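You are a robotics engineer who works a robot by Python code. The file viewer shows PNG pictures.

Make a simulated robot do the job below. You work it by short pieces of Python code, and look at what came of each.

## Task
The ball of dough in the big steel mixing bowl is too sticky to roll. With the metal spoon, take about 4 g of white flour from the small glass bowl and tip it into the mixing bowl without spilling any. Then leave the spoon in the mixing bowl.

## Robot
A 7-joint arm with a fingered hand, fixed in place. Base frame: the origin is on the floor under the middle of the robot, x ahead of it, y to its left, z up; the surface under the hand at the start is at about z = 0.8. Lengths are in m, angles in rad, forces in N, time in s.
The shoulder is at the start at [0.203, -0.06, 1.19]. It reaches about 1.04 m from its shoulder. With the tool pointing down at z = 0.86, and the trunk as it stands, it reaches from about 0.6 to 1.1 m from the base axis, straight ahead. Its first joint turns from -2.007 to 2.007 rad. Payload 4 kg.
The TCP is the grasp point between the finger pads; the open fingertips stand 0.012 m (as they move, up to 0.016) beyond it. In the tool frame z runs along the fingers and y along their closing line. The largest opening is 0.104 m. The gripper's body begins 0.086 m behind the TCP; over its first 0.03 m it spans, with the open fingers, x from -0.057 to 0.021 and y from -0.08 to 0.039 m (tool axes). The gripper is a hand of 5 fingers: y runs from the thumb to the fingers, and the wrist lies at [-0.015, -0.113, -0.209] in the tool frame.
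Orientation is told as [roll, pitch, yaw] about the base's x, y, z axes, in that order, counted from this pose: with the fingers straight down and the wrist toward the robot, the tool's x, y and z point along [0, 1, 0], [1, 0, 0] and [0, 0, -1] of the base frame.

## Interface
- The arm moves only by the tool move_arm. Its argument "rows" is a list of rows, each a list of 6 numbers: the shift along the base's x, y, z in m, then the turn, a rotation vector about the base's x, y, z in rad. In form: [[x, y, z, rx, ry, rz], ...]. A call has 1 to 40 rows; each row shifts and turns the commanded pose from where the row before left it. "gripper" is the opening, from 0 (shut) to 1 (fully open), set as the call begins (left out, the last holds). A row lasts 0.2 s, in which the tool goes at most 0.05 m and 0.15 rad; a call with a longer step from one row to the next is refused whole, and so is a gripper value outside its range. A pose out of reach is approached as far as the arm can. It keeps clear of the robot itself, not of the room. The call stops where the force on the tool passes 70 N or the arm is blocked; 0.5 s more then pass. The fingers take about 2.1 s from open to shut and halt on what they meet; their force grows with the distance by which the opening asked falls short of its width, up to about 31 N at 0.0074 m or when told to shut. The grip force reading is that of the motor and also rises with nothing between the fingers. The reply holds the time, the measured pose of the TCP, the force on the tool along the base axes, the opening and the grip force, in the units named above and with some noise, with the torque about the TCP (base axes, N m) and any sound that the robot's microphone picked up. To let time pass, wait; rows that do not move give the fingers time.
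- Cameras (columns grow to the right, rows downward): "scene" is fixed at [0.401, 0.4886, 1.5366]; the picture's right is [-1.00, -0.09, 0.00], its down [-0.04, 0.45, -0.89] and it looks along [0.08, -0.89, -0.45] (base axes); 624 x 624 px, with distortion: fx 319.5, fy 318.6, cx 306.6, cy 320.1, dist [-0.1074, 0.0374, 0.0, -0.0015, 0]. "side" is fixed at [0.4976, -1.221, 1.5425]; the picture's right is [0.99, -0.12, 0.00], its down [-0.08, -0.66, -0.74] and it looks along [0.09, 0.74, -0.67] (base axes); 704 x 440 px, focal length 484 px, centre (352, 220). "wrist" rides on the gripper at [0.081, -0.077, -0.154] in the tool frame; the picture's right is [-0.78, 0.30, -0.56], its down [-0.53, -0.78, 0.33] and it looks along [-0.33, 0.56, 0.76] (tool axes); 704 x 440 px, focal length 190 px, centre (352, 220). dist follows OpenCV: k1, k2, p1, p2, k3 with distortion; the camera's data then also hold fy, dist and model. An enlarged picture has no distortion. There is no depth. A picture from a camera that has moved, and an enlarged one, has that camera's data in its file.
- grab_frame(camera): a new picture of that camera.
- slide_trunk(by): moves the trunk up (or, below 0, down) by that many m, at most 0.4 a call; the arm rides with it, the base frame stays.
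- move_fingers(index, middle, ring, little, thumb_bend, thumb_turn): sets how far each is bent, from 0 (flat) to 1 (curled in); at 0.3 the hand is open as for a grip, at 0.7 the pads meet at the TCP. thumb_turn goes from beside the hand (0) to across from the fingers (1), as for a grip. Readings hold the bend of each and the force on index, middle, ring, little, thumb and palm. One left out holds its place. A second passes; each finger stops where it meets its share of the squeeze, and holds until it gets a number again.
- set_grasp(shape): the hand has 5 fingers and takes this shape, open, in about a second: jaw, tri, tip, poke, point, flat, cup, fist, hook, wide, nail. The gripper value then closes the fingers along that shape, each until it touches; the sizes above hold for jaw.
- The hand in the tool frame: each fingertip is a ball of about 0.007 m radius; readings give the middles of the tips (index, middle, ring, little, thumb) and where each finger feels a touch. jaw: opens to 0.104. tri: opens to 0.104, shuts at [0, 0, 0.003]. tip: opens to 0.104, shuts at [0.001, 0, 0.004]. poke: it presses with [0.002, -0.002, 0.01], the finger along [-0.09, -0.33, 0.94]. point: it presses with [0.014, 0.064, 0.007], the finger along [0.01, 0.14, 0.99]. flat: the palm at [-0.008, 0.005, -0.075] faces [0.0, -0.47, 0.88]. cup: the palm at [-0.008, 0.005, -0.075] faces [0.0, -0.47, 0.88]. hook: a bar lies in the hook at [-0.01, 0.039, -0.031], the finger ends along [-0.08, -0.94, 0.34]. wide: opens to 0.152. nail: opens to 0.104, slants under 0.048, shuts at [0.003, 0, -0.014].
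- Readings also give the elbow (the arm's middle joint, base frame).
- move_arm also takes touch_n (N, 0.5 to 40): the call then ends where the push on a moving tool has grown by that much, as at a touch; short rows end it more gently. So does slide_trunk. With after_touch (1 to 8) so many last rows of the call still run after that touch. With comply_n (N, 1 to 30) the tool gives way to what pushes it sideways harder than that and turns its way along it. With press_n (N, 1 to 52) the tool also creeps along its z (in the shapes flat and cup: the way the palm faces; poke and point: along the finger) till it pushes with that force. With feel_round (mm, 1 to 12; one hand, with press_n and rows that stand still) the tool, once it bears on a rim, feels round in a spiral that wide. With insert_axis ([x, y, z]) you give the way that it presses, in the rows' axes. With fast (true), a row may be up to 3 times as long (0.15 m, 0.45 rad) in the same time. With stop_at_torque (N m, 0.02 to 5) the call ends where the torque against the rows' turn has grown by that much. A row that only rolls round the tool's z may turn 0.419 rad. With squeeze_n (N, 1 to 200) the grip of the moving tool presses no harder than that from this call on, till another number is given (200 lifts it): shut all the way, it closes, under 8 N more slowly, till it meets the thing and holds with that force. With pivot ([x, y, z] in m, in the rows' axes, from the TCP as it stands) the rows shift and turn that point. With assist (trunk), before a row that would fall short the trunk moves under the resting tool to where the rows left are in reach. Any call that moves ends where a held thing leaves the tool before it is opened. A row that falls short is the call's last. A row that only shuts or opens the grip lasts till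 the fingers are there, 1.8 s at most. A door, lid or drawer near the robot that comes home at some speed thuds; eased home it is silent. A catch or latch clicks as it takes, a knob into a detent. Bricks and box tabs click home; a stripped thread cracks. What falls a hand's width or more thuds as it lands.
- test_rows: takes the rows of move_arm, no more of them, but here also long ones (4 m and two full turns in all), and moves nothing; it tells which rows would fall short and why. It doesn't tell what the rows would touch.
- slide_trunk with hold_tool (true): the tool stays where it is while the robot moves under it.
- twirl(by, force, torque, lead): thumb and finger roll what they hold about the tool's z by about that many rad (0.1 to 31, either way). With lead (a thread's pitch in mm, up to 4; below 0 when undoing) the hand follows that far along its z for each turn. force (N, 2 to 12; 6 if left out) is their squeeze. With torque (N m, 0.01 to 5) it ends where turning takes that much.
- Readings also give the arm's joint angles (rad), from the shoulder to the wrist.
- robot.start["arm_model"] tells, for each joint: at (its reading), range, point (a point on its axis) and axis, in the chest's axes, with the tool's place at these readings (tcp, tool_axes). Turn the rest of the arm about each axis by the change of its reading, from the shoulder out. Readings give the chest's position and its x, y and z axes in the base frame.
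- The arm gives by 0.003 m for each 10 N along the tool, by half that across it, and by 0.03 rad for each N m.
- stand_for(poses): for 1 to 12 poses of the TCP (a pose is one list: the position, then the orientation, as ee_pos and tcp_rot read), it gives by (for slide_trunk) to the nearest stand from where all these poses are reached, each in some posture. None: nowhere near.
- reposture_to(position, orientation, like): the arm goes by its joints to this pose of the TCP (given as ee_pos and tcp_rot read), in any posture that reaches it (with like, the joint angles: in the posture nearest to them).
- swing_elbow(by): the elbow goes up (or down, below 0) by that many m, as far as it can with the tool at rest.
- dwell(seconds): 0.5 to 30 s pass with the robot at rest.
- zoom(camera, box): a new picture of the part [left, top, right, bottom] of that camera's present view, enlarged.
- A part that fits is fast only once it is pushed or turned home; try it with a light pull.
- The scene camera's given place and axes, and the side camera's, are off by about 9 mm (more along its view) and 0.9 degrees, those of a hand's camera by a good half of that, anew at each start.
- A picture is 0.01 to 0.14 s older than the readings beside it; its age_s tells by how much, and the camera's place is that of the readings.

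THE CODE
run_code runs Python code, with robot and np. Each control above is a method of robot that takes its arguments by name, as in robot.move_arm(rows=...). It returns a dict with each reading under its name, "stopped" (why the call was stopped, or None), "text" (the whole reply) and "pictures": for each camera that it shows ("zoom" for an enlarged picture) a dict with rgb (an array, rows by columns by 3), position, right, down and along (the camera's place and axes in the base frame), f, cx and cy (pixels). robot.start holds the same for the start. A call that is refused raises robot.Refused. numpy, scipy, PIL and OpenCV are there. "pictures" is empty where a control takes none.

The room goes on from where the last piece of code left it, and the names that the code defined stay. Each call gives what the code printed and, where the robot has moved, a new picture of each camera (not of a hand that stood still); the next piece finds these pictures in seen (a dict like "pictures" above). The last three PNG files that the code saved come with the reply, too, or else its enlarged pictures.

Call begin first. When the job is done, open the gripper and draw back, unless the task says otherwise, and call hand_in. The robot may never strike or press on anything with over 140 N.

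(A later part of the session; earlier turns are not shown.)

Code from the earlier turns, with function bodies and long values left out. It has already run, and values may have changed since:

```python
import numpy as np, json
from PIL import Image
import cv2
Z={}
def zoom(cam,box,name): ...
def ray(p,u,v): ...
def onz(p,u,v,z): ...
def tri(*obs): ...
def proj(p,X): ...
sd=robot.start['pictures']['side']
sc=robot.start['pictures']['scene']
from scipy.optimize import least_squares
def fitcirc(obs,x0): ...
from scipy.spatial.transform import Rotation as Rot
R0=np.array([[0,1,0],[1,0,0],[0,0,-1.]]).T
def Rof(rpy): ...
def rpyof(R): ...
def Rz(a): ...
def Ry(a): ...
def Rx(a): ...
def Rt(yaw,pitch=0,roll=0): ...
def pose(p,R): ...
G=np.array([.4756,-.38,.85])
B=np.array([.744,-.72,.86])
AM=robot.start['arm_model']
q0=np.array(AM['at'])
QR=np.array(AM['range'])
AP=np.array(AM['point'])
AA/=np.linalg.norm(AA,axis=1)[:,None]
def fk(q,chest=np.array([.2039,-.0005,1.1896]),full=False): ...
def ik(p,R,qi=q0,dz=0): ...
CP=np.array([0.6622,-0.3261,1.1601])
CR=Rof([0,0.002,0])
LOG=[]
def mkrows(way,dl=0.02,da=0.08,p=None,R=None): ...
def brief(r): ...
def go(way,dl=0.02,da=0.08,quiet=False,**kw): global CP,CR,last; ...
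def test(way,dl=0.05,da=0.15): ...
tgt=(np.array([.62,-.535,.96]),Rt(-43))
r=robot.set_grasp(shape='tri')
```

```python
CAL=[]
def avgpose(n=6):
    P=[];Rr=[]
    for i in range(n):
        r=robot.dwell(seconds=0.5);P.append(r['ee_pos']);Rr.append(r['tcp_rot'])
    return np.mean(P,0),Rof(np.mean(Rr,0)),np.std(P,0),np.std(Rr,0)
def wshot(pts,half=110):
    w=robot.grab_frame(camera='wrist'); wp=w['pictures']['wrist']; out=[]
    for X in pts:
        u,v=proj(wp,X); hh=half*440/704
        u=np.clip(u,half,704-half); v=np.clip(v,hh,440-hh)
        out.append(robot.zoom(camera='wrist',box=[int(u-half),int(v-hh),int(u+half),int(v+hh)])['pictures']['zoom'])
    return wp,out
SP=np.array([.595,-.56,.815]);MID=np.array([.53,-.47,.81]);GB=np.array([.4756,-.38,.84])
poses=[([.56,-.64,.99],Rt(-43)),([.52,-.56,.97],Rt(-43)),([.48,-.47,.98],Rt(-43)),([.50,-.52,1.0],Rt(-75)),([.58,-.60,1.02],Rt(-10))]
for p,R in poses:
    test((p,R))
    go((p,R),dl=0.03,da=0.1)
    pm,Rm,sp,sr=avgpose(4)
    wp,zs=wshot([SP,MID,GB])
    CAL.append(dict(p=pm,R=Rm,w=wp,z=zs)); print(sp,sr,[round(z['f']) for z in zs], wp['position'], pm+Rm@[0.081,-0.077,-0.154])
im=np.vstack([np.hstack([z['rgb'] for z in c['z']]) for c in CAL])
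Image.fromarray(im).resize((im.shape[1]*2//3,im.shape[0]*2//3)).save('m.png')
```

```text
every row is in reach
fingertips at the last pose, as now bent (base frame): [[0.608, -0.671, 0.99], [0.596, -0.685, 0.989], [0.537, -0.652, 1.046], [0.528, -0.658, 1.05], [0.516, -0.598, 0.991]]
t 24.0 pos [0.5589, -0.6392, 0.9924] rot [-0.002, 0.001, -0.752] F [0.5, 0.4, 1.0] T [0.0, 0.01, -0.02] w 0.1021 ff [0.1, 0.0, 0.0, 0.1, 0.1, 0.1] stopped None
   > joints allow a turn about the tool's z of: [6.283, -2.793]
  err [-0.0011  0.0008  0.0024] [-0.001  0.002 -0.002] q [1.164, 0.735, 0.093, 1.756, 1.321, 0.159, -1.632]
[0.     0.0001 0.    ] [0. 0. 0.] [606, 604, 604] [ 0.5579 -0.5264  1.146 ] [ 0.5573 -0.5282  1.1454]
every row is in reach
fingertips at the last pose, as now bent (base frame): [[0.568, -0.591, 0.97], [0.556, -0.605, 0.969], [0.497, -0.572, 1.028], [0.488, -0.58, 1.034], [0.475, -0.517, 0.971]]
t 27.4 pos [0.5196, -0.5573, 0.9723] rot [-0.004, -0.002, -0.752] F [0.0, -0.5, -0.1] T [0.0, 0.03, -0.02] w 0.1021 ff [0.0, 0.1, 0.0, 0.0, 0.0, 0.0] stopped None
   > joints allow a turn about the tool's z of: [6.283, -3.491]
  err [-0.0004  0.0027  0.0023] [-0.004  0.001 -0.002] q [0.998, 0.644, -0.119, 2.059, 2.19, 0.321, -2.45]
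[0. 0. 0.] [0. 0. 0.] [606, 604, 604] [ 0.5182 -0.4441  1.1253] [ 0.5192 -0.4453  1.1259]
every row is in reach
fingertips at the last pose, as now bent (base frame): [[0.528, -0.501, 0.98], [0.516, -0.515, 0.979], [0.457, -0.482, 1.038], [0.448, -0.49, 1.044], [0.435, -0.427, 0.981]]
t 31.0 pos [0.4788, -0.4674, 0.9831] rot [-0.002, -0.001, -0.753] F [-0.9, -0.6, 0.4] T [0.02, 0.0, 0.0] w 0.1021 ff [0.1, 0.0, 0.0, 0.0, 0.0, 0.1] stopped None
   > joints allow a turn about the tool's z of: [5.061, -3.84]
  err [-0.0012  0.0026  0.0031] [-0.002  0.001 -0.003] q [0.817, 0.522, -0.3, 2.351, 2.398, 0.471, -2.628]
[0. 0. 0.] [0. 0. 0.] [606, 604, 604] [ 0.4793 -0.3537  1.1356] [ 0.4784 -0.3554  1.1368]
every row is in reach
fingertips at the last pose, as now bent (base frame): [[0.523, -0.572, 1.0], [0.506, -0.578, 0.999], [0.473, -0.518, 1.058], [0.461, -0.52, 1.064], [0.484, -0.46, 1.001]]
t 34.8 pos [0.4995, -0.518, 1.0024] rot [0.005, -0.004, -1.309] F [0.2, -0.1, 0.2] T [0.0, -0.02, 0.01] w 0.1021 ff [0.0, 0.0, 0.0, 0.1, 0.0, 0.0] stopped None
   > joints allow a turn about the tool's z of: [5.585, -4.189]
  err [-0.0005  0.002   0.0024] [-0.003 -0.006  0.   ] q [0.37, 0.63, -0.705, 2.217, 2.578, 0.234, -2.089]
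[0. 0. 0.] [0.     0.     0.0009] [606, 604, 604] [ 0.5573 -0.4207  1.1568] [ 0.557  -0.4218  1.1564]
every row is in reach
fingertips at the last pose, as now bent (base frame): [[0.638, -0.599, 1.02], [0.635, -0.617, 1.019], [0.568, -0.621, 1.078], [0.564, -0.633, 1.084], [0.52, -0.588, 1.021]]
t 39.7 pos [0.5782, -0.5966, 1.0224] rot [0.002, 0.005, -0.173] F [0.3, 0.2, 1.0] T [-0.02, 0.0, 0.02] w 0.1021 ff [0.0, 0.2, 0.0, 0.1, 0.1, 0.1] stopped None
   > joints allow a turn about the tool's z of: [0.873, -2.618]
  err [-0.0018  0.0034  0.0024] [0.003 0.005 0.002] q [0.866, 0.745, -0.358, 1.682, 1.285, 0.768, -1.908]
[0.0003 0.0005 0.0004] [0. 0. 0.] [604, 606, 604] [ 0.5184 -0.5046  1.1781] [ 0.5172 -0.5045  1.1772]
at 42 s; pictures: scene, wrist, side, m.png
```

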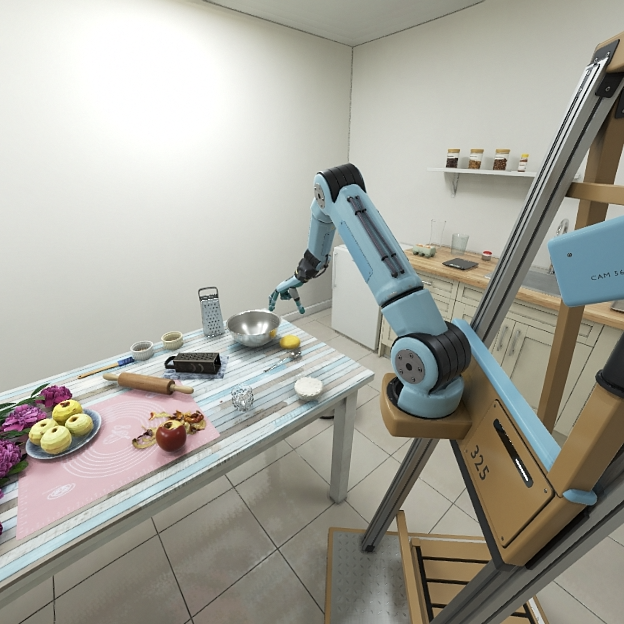

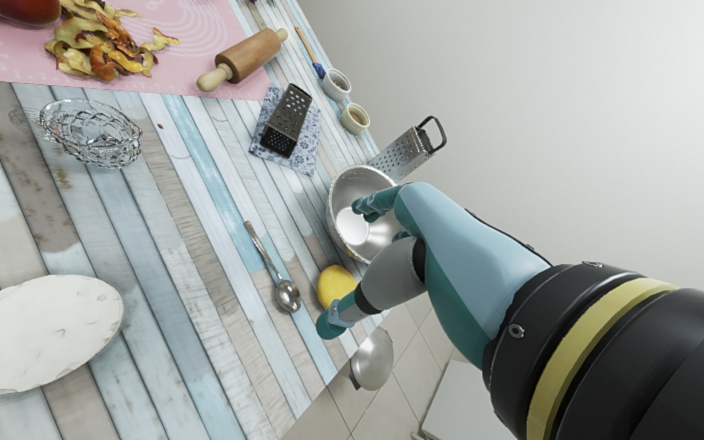

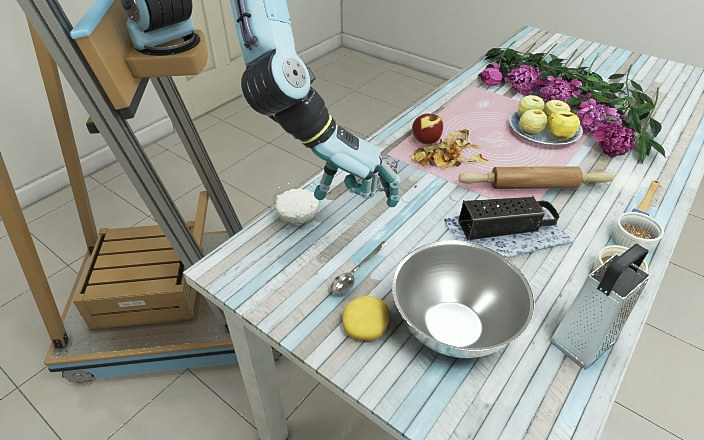

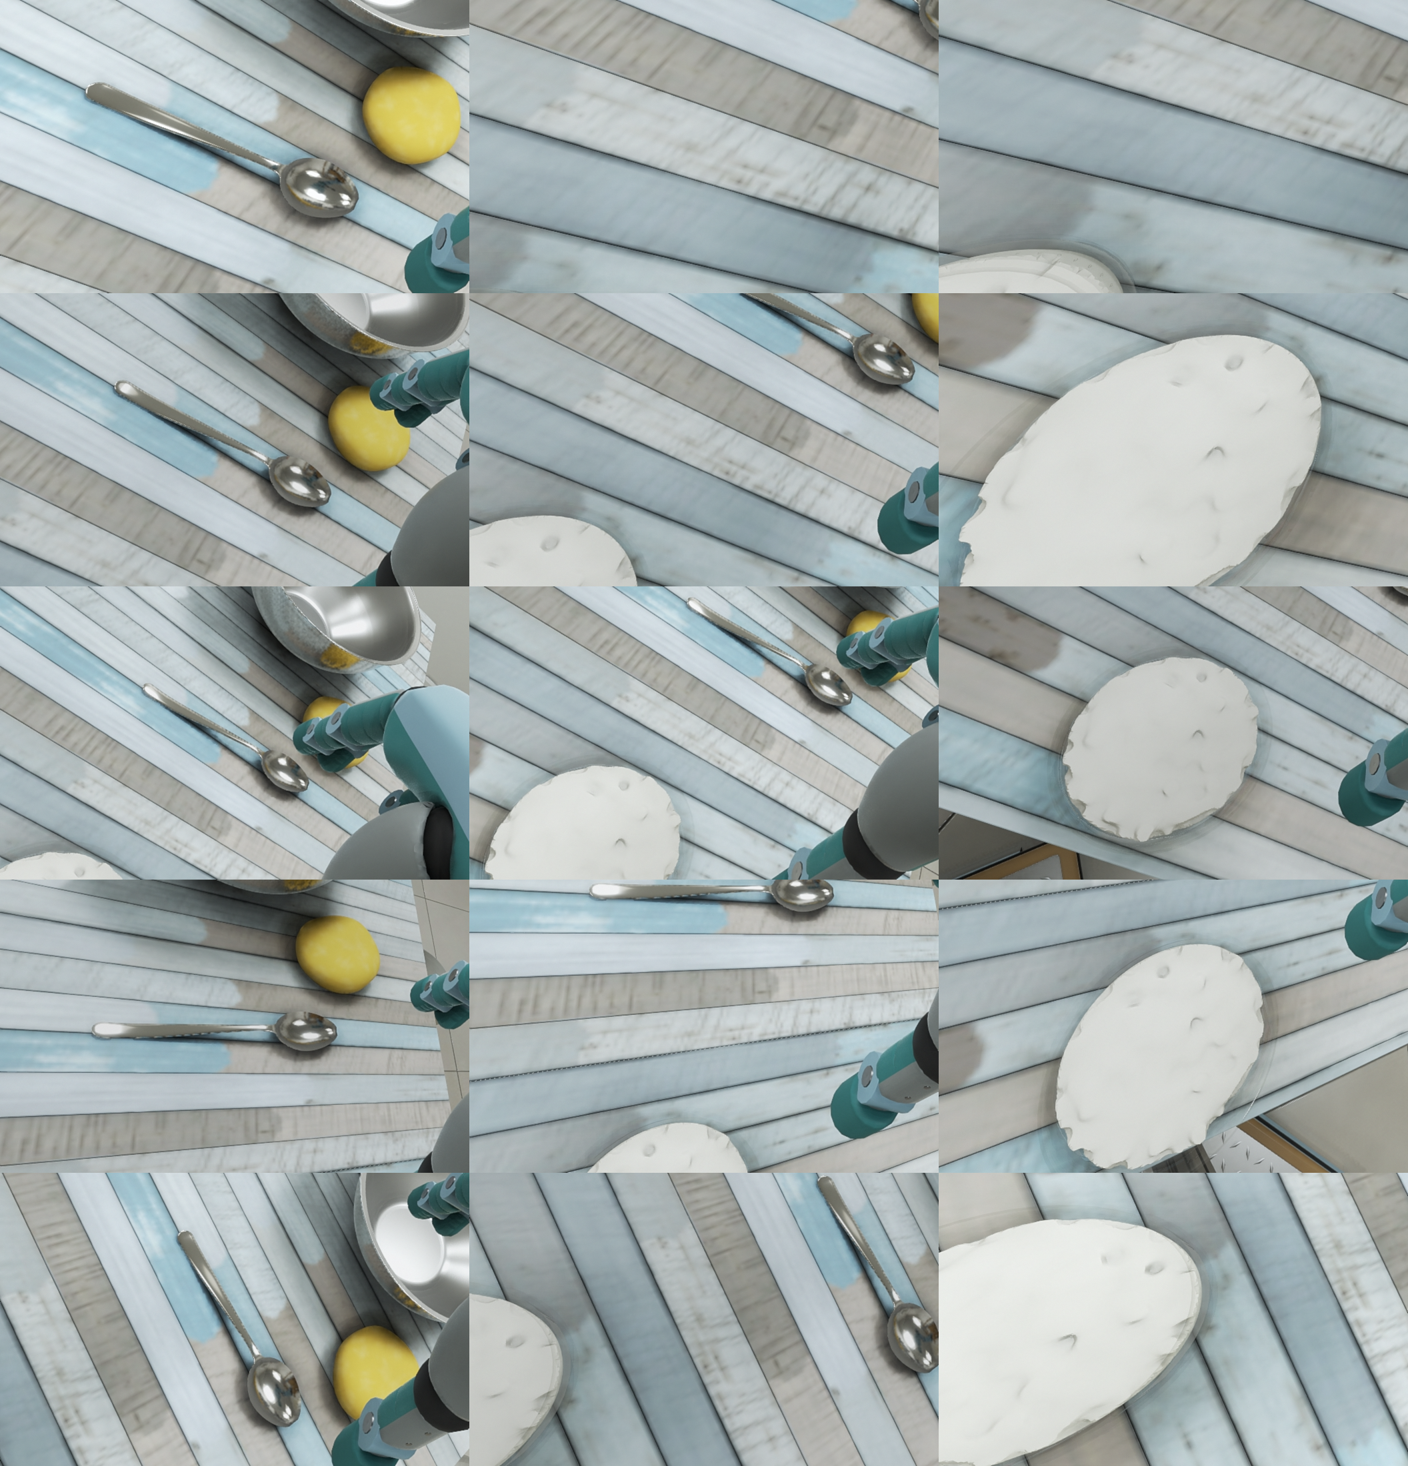

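```python
CP=CP+np.array([-0.001,0.0024,0.0025])
go((np.array([.66,-.40,1.12]),Rt(-30)),dl=0.03,da=0.1)
FX=[]
for box in ([215,215,375,315],[270,170,430,270],[230,260,390,360],[330,150,490,250]):
    FX.append(('side',robot.zoom(camera='side',box=box)['pictures']['zoom']))
for box in ([240,335,340,435],[280,320,380,420],[190,340,290,440]):
    FX.append(('scene',robot.zoom(camera='scene',box=box)['pictures']['zoom']))
X0,X1,Y0,Y1,RES=0.25,0.85,-0.75,-0.25,0.0005
def ortho(p,z=0.81,X0=X0,X1=X1,Y0=Y0,Y1=Y1,RES=RES):
    xs=np.arange(X0,X1,RES);ys=np.arange(Y1,Y0,-RES)
    xx,yy=np.meshgrid(xs,ys);d=np.stack([xx,yy,np.full_like(xx,z)],-1)-p['position']
    zz=d@p['along'];u=p['cx']+p['f']*(d@p['right'])/zz;v=p['cy']+p['f']*(d@p['down'])/zz
    h,w=p['rgb'].shape[:2];m=(zz>0)&(u>=0)&(u<=w-1)&(v>=0)&(v<=h-1)
    o=cv2.remap(np.ascontiguousarray(p['rgb']),(u-0.5).astype('f4'),(v-0.5).astype('f4'),cv2.INTER_LINEAR);o[~m]=0
    return o,m
def merged(ps,**k):
    O=None
    for p in ps:
        o,m=ortho(p,**k)
        if O is None: O=o.copy();M=m.copy()
        else: n=m&~M;O[n]=o[n];M|=m
    return O,M
views=[[p for c,p in FX if c=='side'],[p for c,p in FX if c=='scene']]+[c['z'] for c in CAL]
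OR=[merged(v) for v in views]
im=np.vstack([np.hstack([OR[0][0],OR[1][0]]),np.hstack([OR[2][0],OR[3][0]]),np.hstack([OR[5][0],OR[6][0]])])
Image.fromarray(im).resize((im.shape[1]//2,im.shape[0]//2)).save('m.png')
```

```text
t 43.9 pos [0.6593, -0.4, 1.1206] rot [0.004, -0.005, -0.52] F [-0.1, 0.9, -0.2] T [0.03, 0.0, 0.01] w 0.1021 ff [0.0, 0.0, 0.1, 0.0, 0.0, 0.1] stopped None
   > joints allow a turn about the tool's z of: [3.665, -3.491]
  err [-0.0007  0.      0.0006] [ 0.001 -0.006  0.004] q [0.374, 0.344, -0.394, 2.073, 1.199, 0.262, -1.288]
at 44 s; pictures: scene, wrist, side, m.png
```

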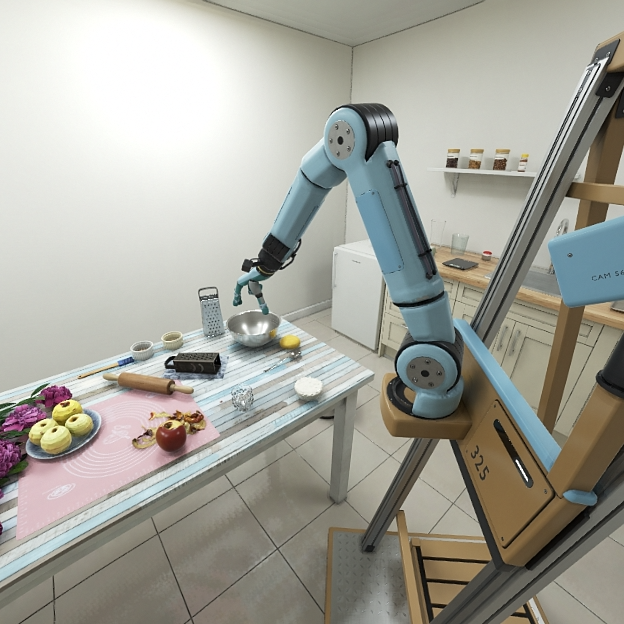

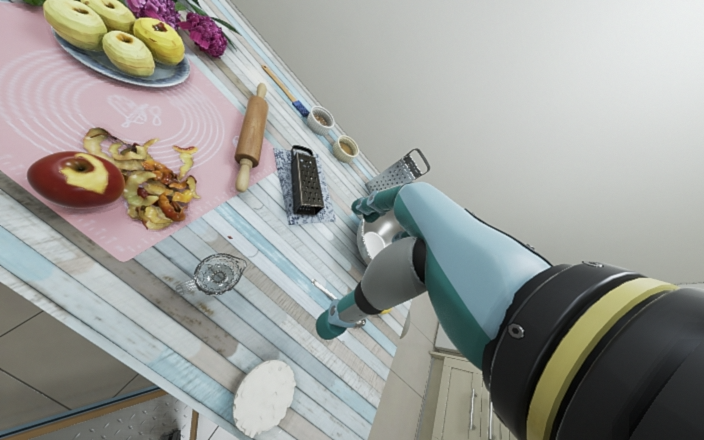

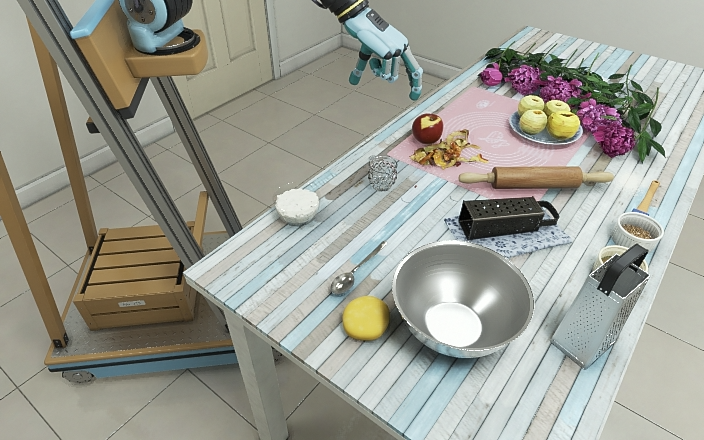

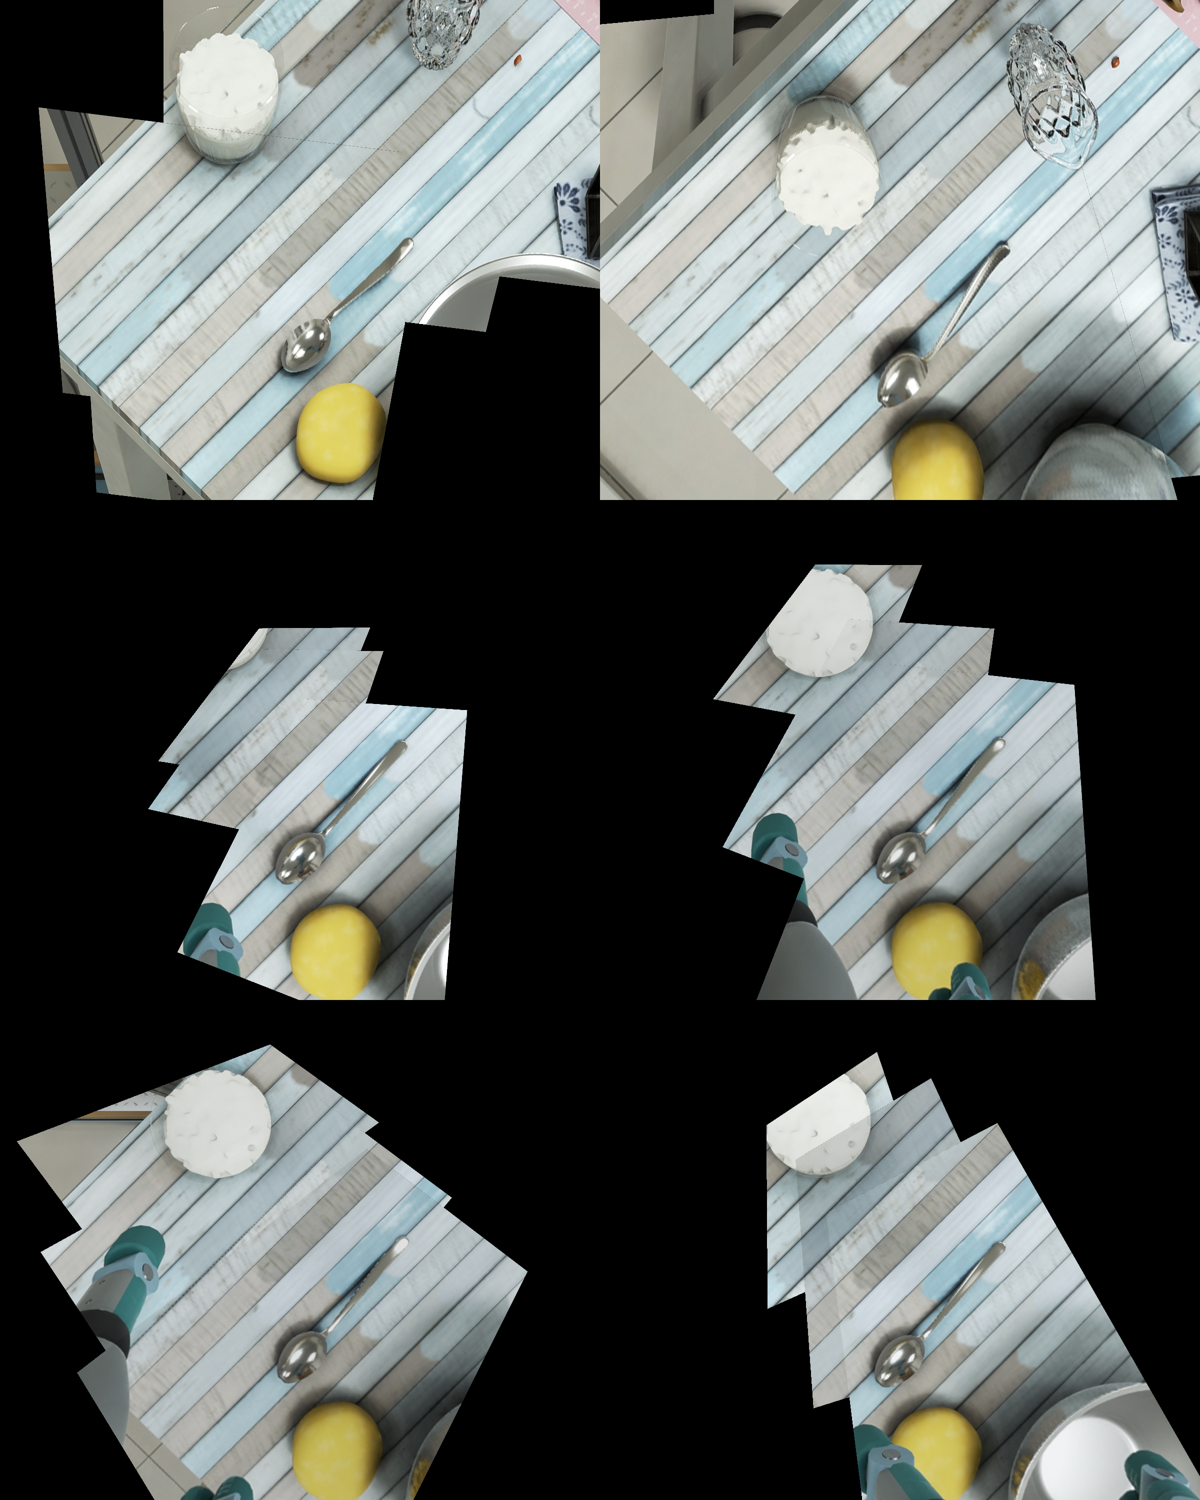

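```python
def prep(o,m):
    g=cv2.cvtColor(o,cv2.COLOR_RGB2LAB).astype('f4');mf=m.astype('f4')
    out=[]
    for c,wt in ((0,1),(1,2),(2,2)):
        a=cv2.GaussianBlur(g[...,c],(0,0),1.5)
        b=cv2.GaussianBlur(g[...,c]*mf,(0,0),12)/np.maximum(cv2.GaussianBlur(mf,(0,0),12),1e-3)
        out.append(np.clip((a-b)*wt,-12,12)*mf)
    return np.dstack(out)
PR=[prep(*o) for o in OR]
MS=[cv2.erode(o[1].astype('u1'),np.ones((5,5),'u1')) for o in OR]
def o2w(c,r): return np.array([X0+c*RES,Y1-r*RES,0.81])
def okpt(X):
    if np.hypot(X[0]-.4756,X[1]+.39)<.095: return False
    if np.hypot(X[0]-.585,X[1]+.71)<.075: return False
    if np.hypot(X[0]-.744,X[1]+.72)<.16: return False
    a=np.array([.53,-.63]);b=np.array([.66,-.49]);t=np.clip((X[:2]-a)@(b-a)/((b-a)@(b-a)),0,1)
    if np.linalg.norm(X[:2]-a-t*(b-a))<(.05 if t<.4 else .035): return False
    return True
H=36;Sg=26;M=[]
for i in range(7):
  for j in range(i+1,7):
    n=0
    for r in range(80,920,36):
      for c in range(80,1120,36):
        if not okpt(o2w(c,r)): continue
        if not MS[i][r-H:r+H,c-H:c+H].all() or not MS[j][r-H-10:r+H+10,c-H-10:c+H+10].all(): continue
        res=cv2.matchTemplate(PR[j][r-H-Sg:r+H+Sg,c-H-Sg:c+H+Sg],PR[i][r-H:r+H,c-H:c+H],cv2.TM_CCOEFF_NORMED)
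        _,mx,_,(a,b)=cv2.minMaxLoc(res)
        if mx<0.7 or min(a,b)<1 or max(a,b)>2*Sg-1: continue
        yy,xx=np.mgrid[:res.shape[0],:res.shape[1]];far=np.hypot(xx-a,yy-b)>6
        if res[far].max()>mx-0.06: continue
        M.append((i,j,o2w(c,r),o2w(c+a-Sg,r+b-Sg)));n+=1
    print(i,j,n,end=' | ')
cams=[v[0] for v in views]
def Rc(p): return np.array([p['right'],p['down'],p['along']]).T
def corr(p,x):  # correction in the camera's own frame
    R=Rc(p);return np.array(p['position'])+R@x[:3],R@Rot.from_rotvec(x[3:6]).as_matrix()
I=np.array([m[0] for m in M]);J=np.array([m[1] for m in M])
DI=np.array([Rc(cams[m[0]]).T@(m[2]-cams[m[0]]['position']) for m in M]);DJ=np.array([Rc(cams[m[1]]).T@(m[3]-cams[m[1]]['position']) for m in M])
def resid(x,pr=True):
    zt=x[18];O=[];Rs=[]
    for k in range(7):
        xx=x[0:6] if k==0 else x[6:12] if k==1 else x[12:18]+x[19+6*(k-2):25+6*(k-2)]
        o,R=corr(cams[k],xx);O.append(o);Rs.append(R)
    O=np.array(O);Rs=np.array(Rs)
    def hit(I,D):
        d=np.einsum('nij,nj->ni',Rs[I],D);return O[I]+d*((zt-O[I,2])/d[:,2])[:,None]
    e=(hit(I,DI)-hit(J,DJ))[:,:2].ravel()/0.0007
    if not pr: return e*0.0007
    e=np.sign(e)*np.sqrt(2*np.log1p(e*e/2))
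    sg=np.r_[[.007]*3,[.011]*3,[.007]*3,[.011]*3,[.004]*3,[.006]*3]
    return np.r_[e,x[:18]/sg,x[19:]/np.tile([.0007]*3+[.0015]*3,5)]
x=np.zeros(49);x[18]=.81
s=least_squares(resid,x,x_scale=1e-3);XC=s.x
print();print(XC[:6],XC[6:12],XC[12:18],XC[18]);print(XC[19:].reshape(5,6));print(np.percentile(abs(resid(XC,False)),[50,90]))
print(np.sqrt(np.diag(np.linalg.inv(s.jac.T@s.jac)))[:19])
```

```text
0 1 142 | 0 2 31 | 0 3 46 | 0 4 65 | 0 5 74 | 0 6 43 | 1 2 39 | 1 3 54 | 1 4 72 | 1 5 84 | 1 6 49 | 2 3 39 | 2 4 42 | 2 5 40 | 2 6 37 | 3 4 57 | 3 5 49 | 3 6 42 | 4 5 62 | 4 6 40 | 5 6 44 | 
[-0.0038  0.0037 -0.0055 -0.0035  0.0031 -0.0004] [ 0.0022 -0.0017  0.0049 -0.0073 -0.005  -0.0011] [ 0.001  -0.0005  0.001   0.0077  0.0022  0.007 ] 0.8007285367922257
[[-0.0003  0.0002  0.     -0.0001 -0.0005 -0.0004]
 [ 0.0006 -0.0003 -0.0008 -0.0001  0.0004 -0.    ]
 [ 0.0005 -0.0002 -0.0004  0.0013  0.0007  0.0006]
 [-0.0001  0.0001  0.0001 -0.0001 -0.0008 -0.0006]
 [-0.0007  0.0002  0.0011 -0.0006  0.0003  0.0009]]
[0.0001 0.0003]
[0.0027 0.0028 0.0036 0.0008 0.0024 0.0022 0.0033 0.003  0.0042 0.0006 0.0028 0.0015 0.002  0.0015 0.0025 0.0022 0.0016 0.0025 0.0037]
at 44 s; pictures: none, as the robot has not moved
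```

```python
def fix(p,cam,extra=0):
    x={'side':XC[0:6],'scene':XC[6:12],'wrist':XC[12:18]}[cam]+extra
    o,R=corr(p,x);q=dict(p);q['position']=o;q['right'],q['down'],q['along']=R.T;return q
ZF={k:fix(v,'side' if k.startswith('s_') else 'scene') for k,v in Z.items()}
S,C=ZF['s_sp'],ZF['c_sp']
print('handle end',tri((S,510,56),(C,107,361)))
print('neck',tri((S,307,246),(C,340,226)))
print('tip',tri((S,195,367),(C,451,183)))
print(fitcirc([(ZF['c_fl'],[(168,250),(453,245),(232,176),(360,167),(250,330),(385,325),(310,336)]),(ZF['s_fl'],[(194,180),(481,170),(300,90),(228,123),(410,95),(255,254),(440,232),(330,263)])],[.46,-.36,.86,.05]))
print(fitcirc([(ZF['c_bo'],[(87,268),(517,237),(320,155),(280,350),(150,195),(450,175),(130,322),(440,317)]),(ZF['s_bo'],[(116,190),(548,245),(290,46),(370,380),(170,80),(480,115),(165,300),(500,337)])],[.75,-.7,.9,.12]))
print('pit',tri((ZF['c_fl'],316,253),(ZF['s_fl'],340,222)))
WF=[[fix(z,'wrist',XC[19+6*k:25+6*k]) for z in CAL[k]['z']] for k in range(5)]
# resample a view on any plane
def plane(p,O,ex,ey,a0,a1,b0,b1,res=0.0002,grid=0.01):
    aa,bb=np.meshgrid(np.arange(a0,a1,res),np.arange(b1,b0,-res))
    d=np.array(O)+aa[...,None]*np.array(ex)+bb[...,None]*np.array(ey)-p['position']
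    zz=d@p['along'];u=p['cx']+p['f']*(d@p['right'])/zz;v=p['cy']+p['f']*(d@p['down'])/zz
    o=cv2.remap(np.ascontiguousarray(p['rgb']),(u-0.5).astype('f4'),(v-0.5).astype('f4'),cv2.INTER_CUBIC)
    if grid:
        g=o.copy()
        for a in np.arange(np.ceil(a0/grid-1e-6)*grid,a1,grid):
            c=int(round((a-a0)/res));cv2.line(g,(c,0),(c,o.shape[0]),(255,0,0) if abs(a)<1e-6 else (255,120,0),1);cv2.putText(o,str(int(round(a*1000))),(c+2,12),0,.38,(200,0,0),1);cv2.putText(g,str(int(round(a*1000))),(c+2,12),0,.38,(200,0,0),1)
        for b in np.arange(np.ceil(b0/grid-1e-6)*grid,b1,grid):
            r=int(round((b1-b)/res));cv2.line(g,(0,r),(o.shape[1],r),(255,0,0) if abs(b)<1e-6 else (255,120,0),1);cv2.putText(o,str(int(round(b*1000))),(2,r-2),0,.38,(200,0,0),1);cv2.putText(g,str(int(round(b*1000))),(2,r-2),0,.38,(200,0,0),1)
        o=cv2.addWeighted(o,.6,g,.4,0)
    return o
E=tri((S,510,56),(C,107,361))[0];T=tri((S,195,367),(C,451,183))[0]
ex=(E-T);ex[2]=0;ex/=np.linalg.norm(ex);ey=np.cross([0,0,1],ex);O=np.array([T[0],T[1],0.812])
print(ex,np.degrees(np.arctan2(ex[1],ex[0])))
im=np.vstack([plane(p,O,ex,ey,-.015,.205,-.03,.03) for p in (WF[0][0],WF[4][0],S,C)])
Image.fromarray(im).save('m.png')
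```

```text
handle end (array([ 0.6608, -0.4939,  0.8047]), [0.0008, 0.0008])
neck (array([ 0.5748, -0.5867,  0.8168]), [0.0008, 0.0008])
tip (array([ 0.5315, -0.6313,  0.8137]), [0.0007, 0.0007])
(array([ 0.476 , -0.3812,  0.8562,  0.0531]), np.float64(0.00112588696035016))
(array([ 0.7475, -0.721 ,  0.9007,  0.1193]), np.float64(0.0023487772738544216))
pit (array([ 0.4752, -0.3942,  0.8425]), [0.0002, 0.0002])
[0.6854 0.7282 0.    ] 46.736815442318665
at 44 s; pictures: m.png
```

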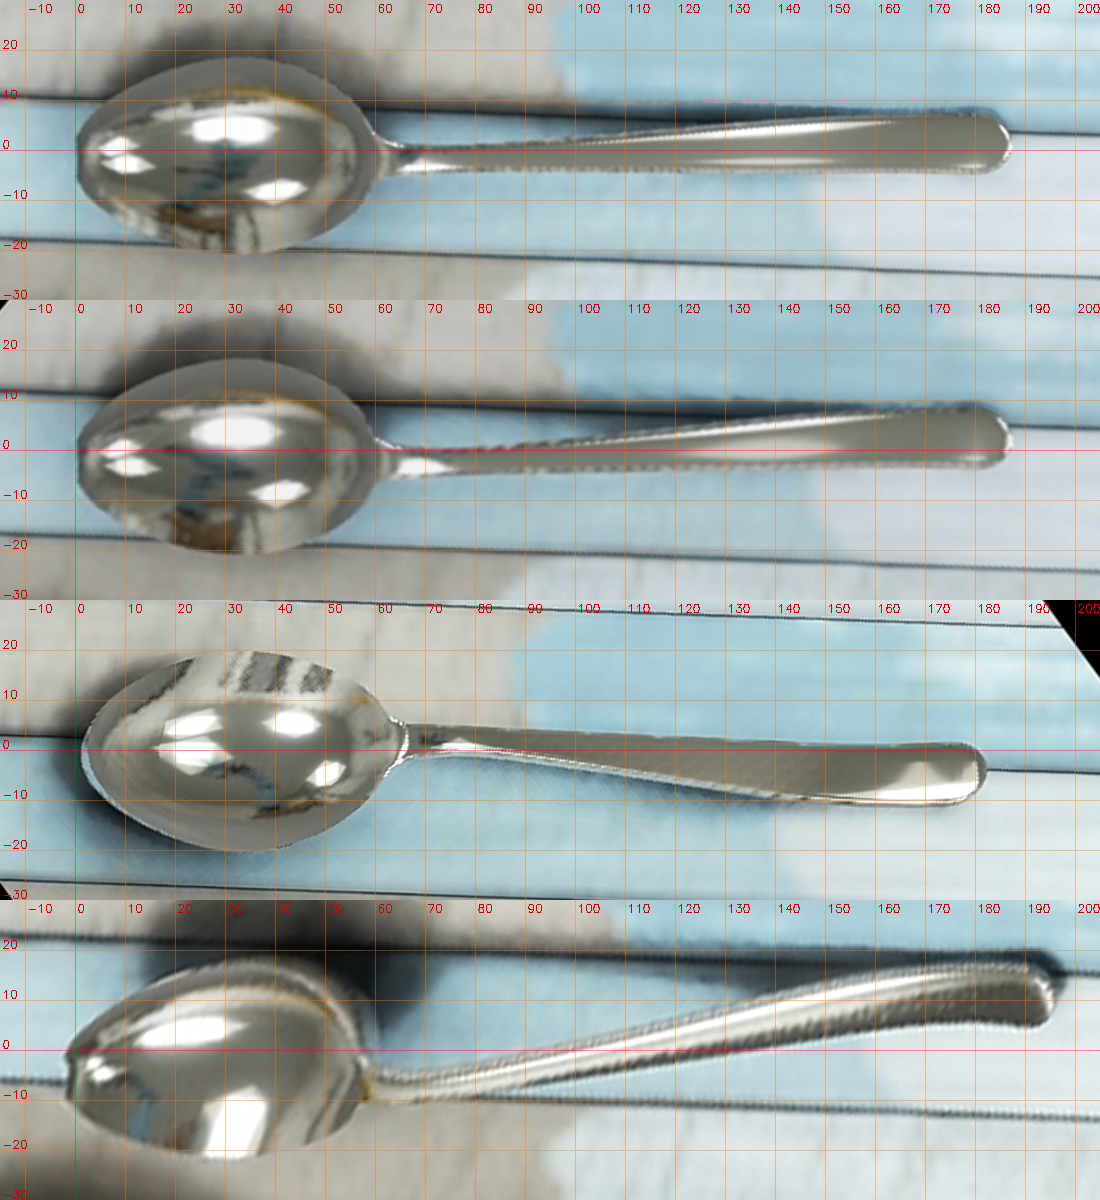

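```python
YAW=46.9-90
gp=O+ex*0.135+ey*(-0.0005); print(gp)
r=go((np.array([gp[0],gp[1],0.88]),Rt(YAW)),dl=0.025,da=0.1)
for g in (0.5,0.3,0.22,0.16):
    r=robot.move_arm(rows=[[0]*6]*3,gripper=g); print(g,r['grip_width'],r['fingertips'],r['bend'])
r=go((np.array([gp[0],gp[1],0.84]),Rt(YAW)),dl=0.01)
def look(X,name=None,hw=0.06,cams=('side','scene','wrist'),save=True):
    out={}
    for cam in cams:
        base={'side':sd,'scene':sc}.get(cam)
        if base is None: base=robot.grab_frame(camera='wrist')['pictures']['wrist']
        bf=fix(base,cam); u,v=proj(bf,X); h,w=base['rgb'].shape[:2]
        half=max(hw*base['f']/((np.array(X)-bf['position'])@bf['along']),8); hx=half*w/h
        hx=min(hx,w/2);half=min(half,h/2)
        u=np.clip(u,hx,w-hx);v=np.clip(v,half,h-half)
        out[cam]=fix(robot.zoom(camera=cam,box=[int(u-hx),int(v-half),int(u+hx),int(v+half)])['pictures']['zoom'],cam)
        if save: Image.fromarray(out[cam]['rgb']).save(f'z_{cam}.png')
    return out
def mark(L,pts,rad=None):
    for cam,p in L.items():
        im=np.ascontiguousarray(p['rgb']).copy()
        for X in pts:
            u,v=proj(p,X);rr=2 if rad is None else rad*p['f']/((np.array(X)-p['position'])@p['along'])
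            cv2.circle(im,(int(u),int(v)),int(rr),(255,0,0),1)
        Image.fromarray(im).save(f'z_{cam}.png')
def cur(r=None):
    r=r or last; return np.array(r['ee_pos']),Rof(r['tcp_rot'])
def tips(r=None):
    r=r or last;p,R=cur(r);return p+np.array(r['fingertips'])@R.T
L=look([gp[0],gp[1],.825],hw=0.05); mark(L,tips()[[0,1,4]],0.007); print(tips())
```

```text
[ 0.6243 -0.5334  0.812 ]
t 46.9 pos [0.6255, -0.5333, 0.88] rot [-0.001, -0.003, -0.749] F [-0.1, 0.5, 0.1] T [0.02, -0.02, -0.01] w 0.1021 ff [0.0, 0.0, 0.0, 0.0, 0.1, 0.1] stopped None
   > joints allow a turn about the tool's z of: [6.109, -3.491]
  err [0.0012 0.0001 0.    ] [-0.003 -0.002  0.003] q [0.506, 0.96, -0.503, 1.904, 2.33, 0.501, -2.189]
0.5 0.0515 [[0.0085, 0.0328, 0.0041], [-0.0093, 0.0327, 0.0035], [-0.0249, -0.0072, -0.0548], [-0.0352, -0.008, -0.062], [0.0001, -0.035, 0.0023]] [0.5, 0.5, 0.95, 0.96, 0.5, 1.0]
0.3 0.0315 [[0.0089, 0.0221, 0.0034], [-0.0092, 0.023, 0.0042], [-0.0249, -0.0072, -0.0548], [-0.0365, -0.0082, -0.0617], [-0.0008, -0.024, 0.0027]] [0.58, 0.58, 0.95, 0.96, 0.58, 1.0]
0.22 0.0209 [[0.0078, 0.0178, 0.0036], [-0.009, 0.0186, 0.0036], [-0.0249, -0.0072, -0.0548], [-0.0361, -0.0075, -0.0617], [0.0001, -0.0191, 0.0029]] [0.61, 0.61, 0.95, 0.96, 0.62, 1.0]
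0.16 0.0162 [[0.008, 0.0154, 0.0039], [-0.0099, 0.0147, 0.0025], [-0.0249, -0.0072, -0.0548], [-0.0361, -0.0075, -0.0617], [-0.0002, -0.0143, 0.0032]] [0.64, 0.64, 0.95, 0.96, 0.64, 1.0]
t 53.5 pos [0.6241, -0.5337, 0.8403] rot [-0.001, -0.005, -0.749] F [0.4, -0.8, -0.6] T [-0.03, 0.05, 0.0] w 0.0166 ff [0.1, 0.0, 0.0, 0.0, 0.0, 0.0] stopped None
   > joints allow a turn about the tool's z of: [6.109, -3.316]
  err [-0.0002 -0.0003  0.0003] [-0.004 -0.003  0.003] q [0.501, 1.058, -0.508, 1.876, 2.423, 0.553, -2.241]
[[ 0.6408 -0.5383  0.8365]
 [ 0.6287 -0.5502  0.8357]
 [ 0.6017 -0.5468  0.8951]
 [ 0.5938 -0.5548  0.902 ]
 [ 0.6129 -0.5223  0.8366]]
at 54 s; pictures: scene, wrist, side, z_side.png, z_scene.png, z_wrist.png
```

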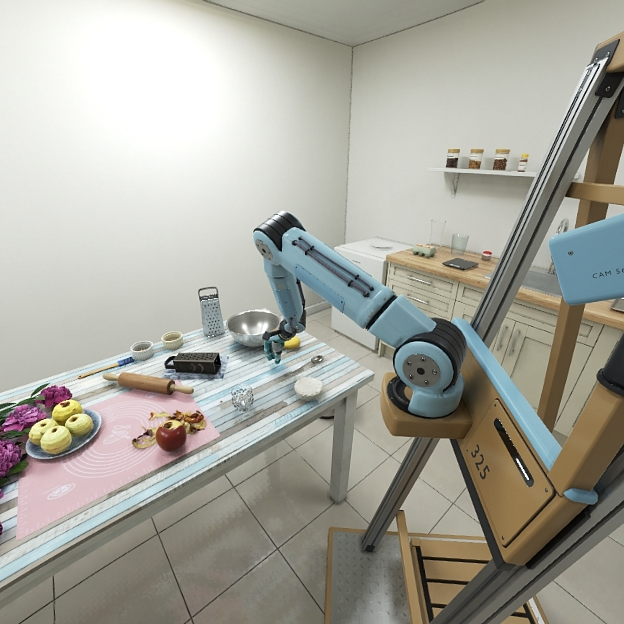

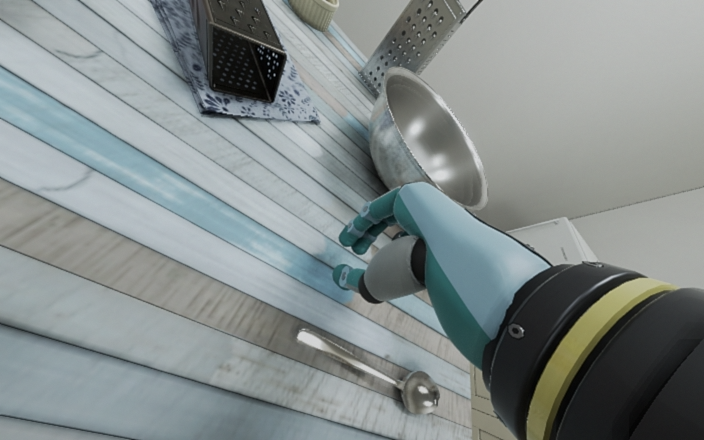

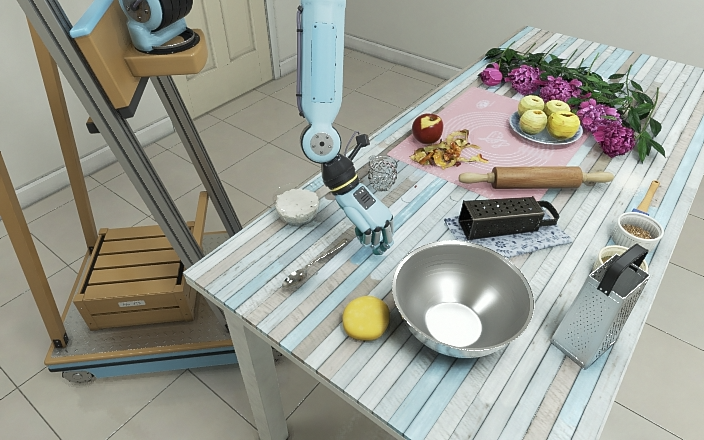

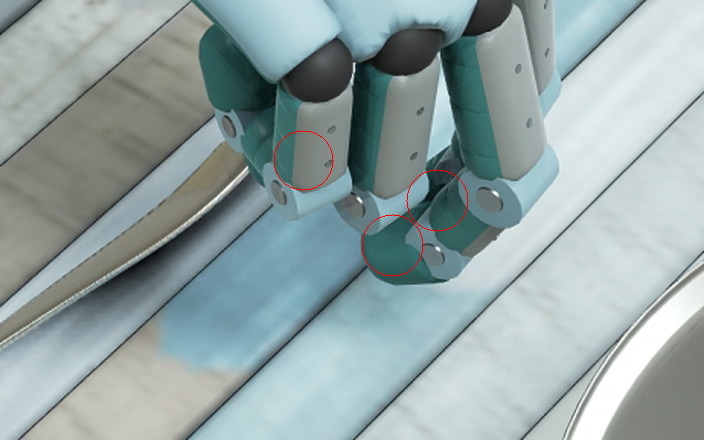

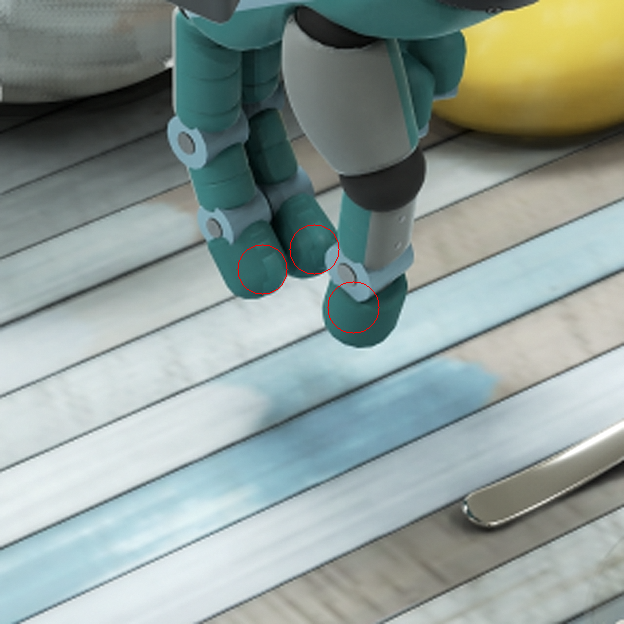

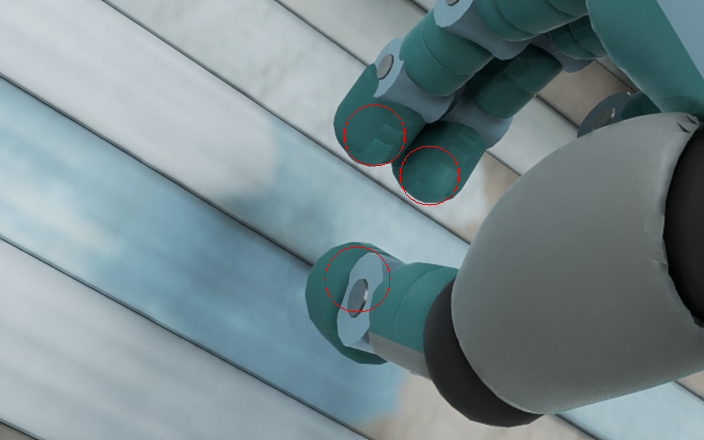

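```python
print(LOG[-2]);print(LOG[-1])
r=go((np.array([gp[0],gp[1],0.92]),Rt(YAW)),dl=0.02)
r=go((np.array([.50,-.60,0.98]),Rt(YAW)),dl=0.03)
r=robot.dwell(seconds=2)
L=look([.50,-.55,.81],hw=0.085)
```

```text
time: 46.9
ee_pos: [0.6255, -0.5333, 0.88]
tcp_rot: [-0.001, -0.003, -0.749]
contact_force: [-0.1, 0.5, 0.1]
wrist_torque: [0.02, -0.02, -0.01]
grip_width: 0.1021
grasp_force: 0.0
shape: tri
bend: [0.31, 0.3, 0.95, 0.96, 0.3, 0.97]
finger forces: [0.0, 0.0, 0.0, 0.0, 0.1, 0.1]
fingertips: [[0.009, 0.0578, 0.0027], [-0.0089, 0.059, 0.0042], [-0.0249, -0.0072, -0.0548], [-0.0374, -0.0079, -0.0604], [-0.0003, -0.0597, 0.0025]]
joint angles: [0.506, 0.96, -0.503, 1.904, 2.33, 0.501, -2.189]
elbow: [0.5142, -0.255, 1.4027]
joints allow a turn about the tool's z of: [6.109, -3.491]
trunk travel left (down, up): [-0.725, 0.185]
chest position: [0.2042, -0.0003, 1.1887]
chest axes: [[1.0, 0.0, -0.0009], [0.0, 1.0, 0.0009], [0.0009, -0.0009, 1.0]]
time: 53.5
ee_pos: [0.6241, -0.5337, 0.8403]
tcp_rot: [-0.001, -0.005, -0.749]
contact_force: [0.4, -0.8, -0.6]
wrist_torque: [-0.03, 0.05, 0.0]
grip_width: 0.0166
grasp_force: 0.0
shape: tri
bend: [0.64, 0.64, 0.95, 0.96, 0.64, 1.0]
finger forces: [0.1, 0.0, 0.0, 0.0, 0.0, 0.0]
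fingertips: [[0.008, 0.0154, 0.0039], [-0.0089, 0.0146, 0.0047], [-0.0249, -0.0072, -0.0548], [-0.0361, -0.0075, -0.0617], [0.0007, -0.016, 0.0036]]
joint angles: [0.501, 1.058, -0.508, 1.876, 2.423, 0.553, -2.241]
elbow: [0.5319, -0.2624, 1.3692]
joints allow a turn about the tool's z of: [6.109, -3.316]
trunk travel left (down, up): [-0.725, 0.185]
chest position: [0.2037, -0.0017, 1.1908]
chest axes: [[1.0, 0.0, -0.0009], [0.0, 1.0, 0.001], [0.0009, -0.001, 1.0]]
t 55.0 pos [0.6257, -0.5344, 0.9224] rot [-0.003, -0.005, -0.749] F [-0.3, 0.2, 0.3] T [0.0, -0.01, -0.04] w 0.0166 ff [0.0, 0.0, 0.1, 0.0, 0.0, 0.0] stopped None
   > joints allow a turn about the tool's z of: [6.109, -3.491]
  err [ 0.0014 -0.001   0.0024] [-0.006 -0.002  0.003] q [0.531, 0.859, -0.471, 1.923, 2.234, 0.431, -2.145]
t 56.8 pos [0.5013, -0.6014, 0.9803] rot [-0.001, -0.005, -0.749] F [0.0, 0.2, -0.2] T [0.02, 0.01, -0.01] w 0.0166 ff [0.1, 0.0, 0.0, 0.0, 0.0, 0.0] stopped None
   > joints allow a turn about the tool's z of: [6.283, -3.316]
  err [ 0.0013 -0.0014  0.0003] [-0.004 -0.003  0.003] q [0.782, 0.731, -0.496, 1.957, 1.866, 0.531, -2.039]
at 59 s; pictures: scene, wrist, side, z_side.png, z_scene.png, z_wrist.png
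```

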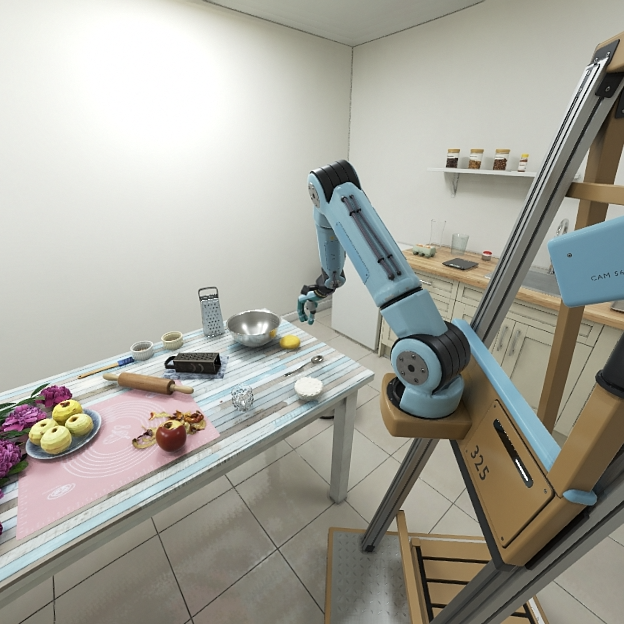

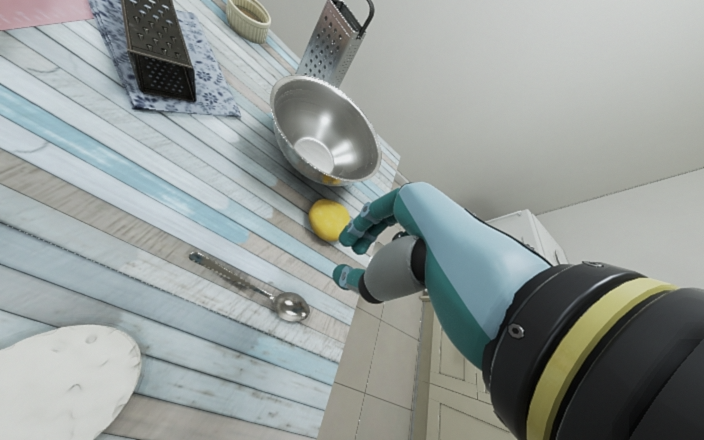

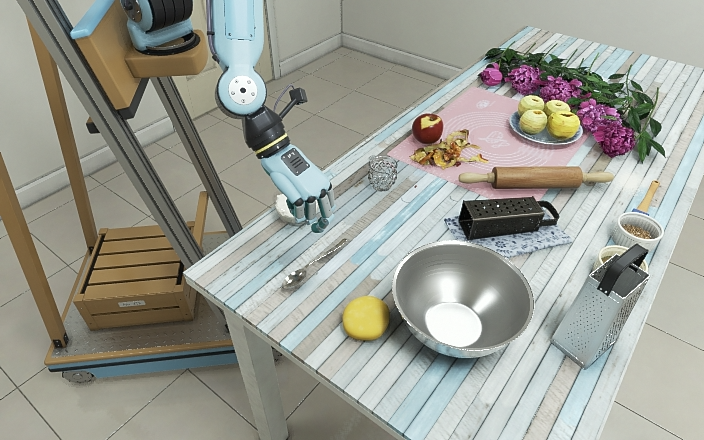

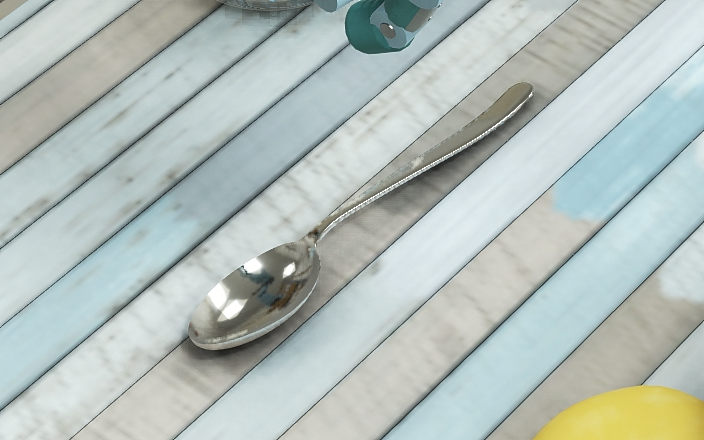

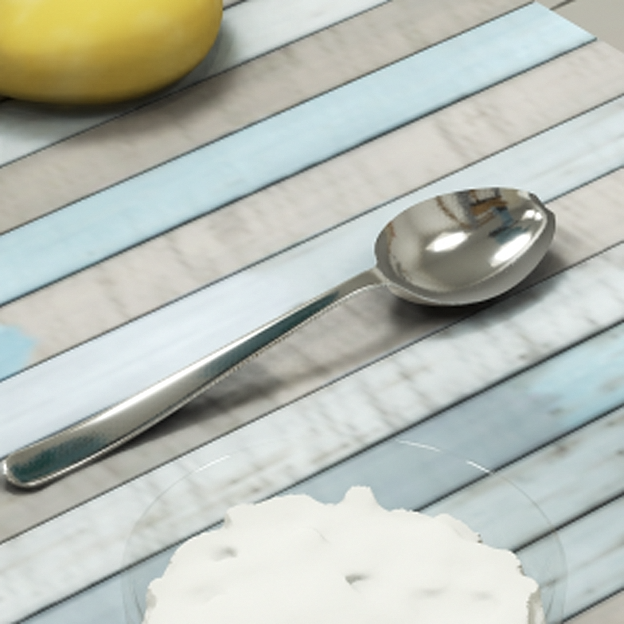

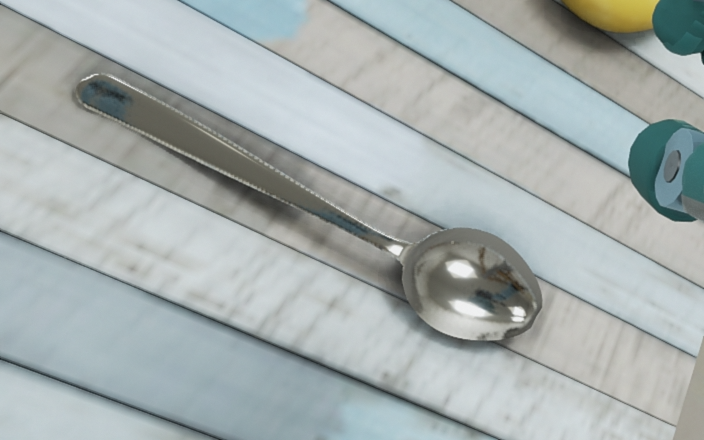

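```python
ims=[]
for i in range(6):
    robot.dwell(seconds=0.5+0.13*i)
    L=look([.50,-.55,.81],hw=0.085,cams=('side',),save=False); ims.append(L['side']['rgb'][60:380,160:560])
Image.fromarray(np.vstack([np.hstack(ims[:3]),np.hstack(ims[3:])])).save('m.png')
```

```text
at 64 s; pictures: scene, wrist, side, m.png
```

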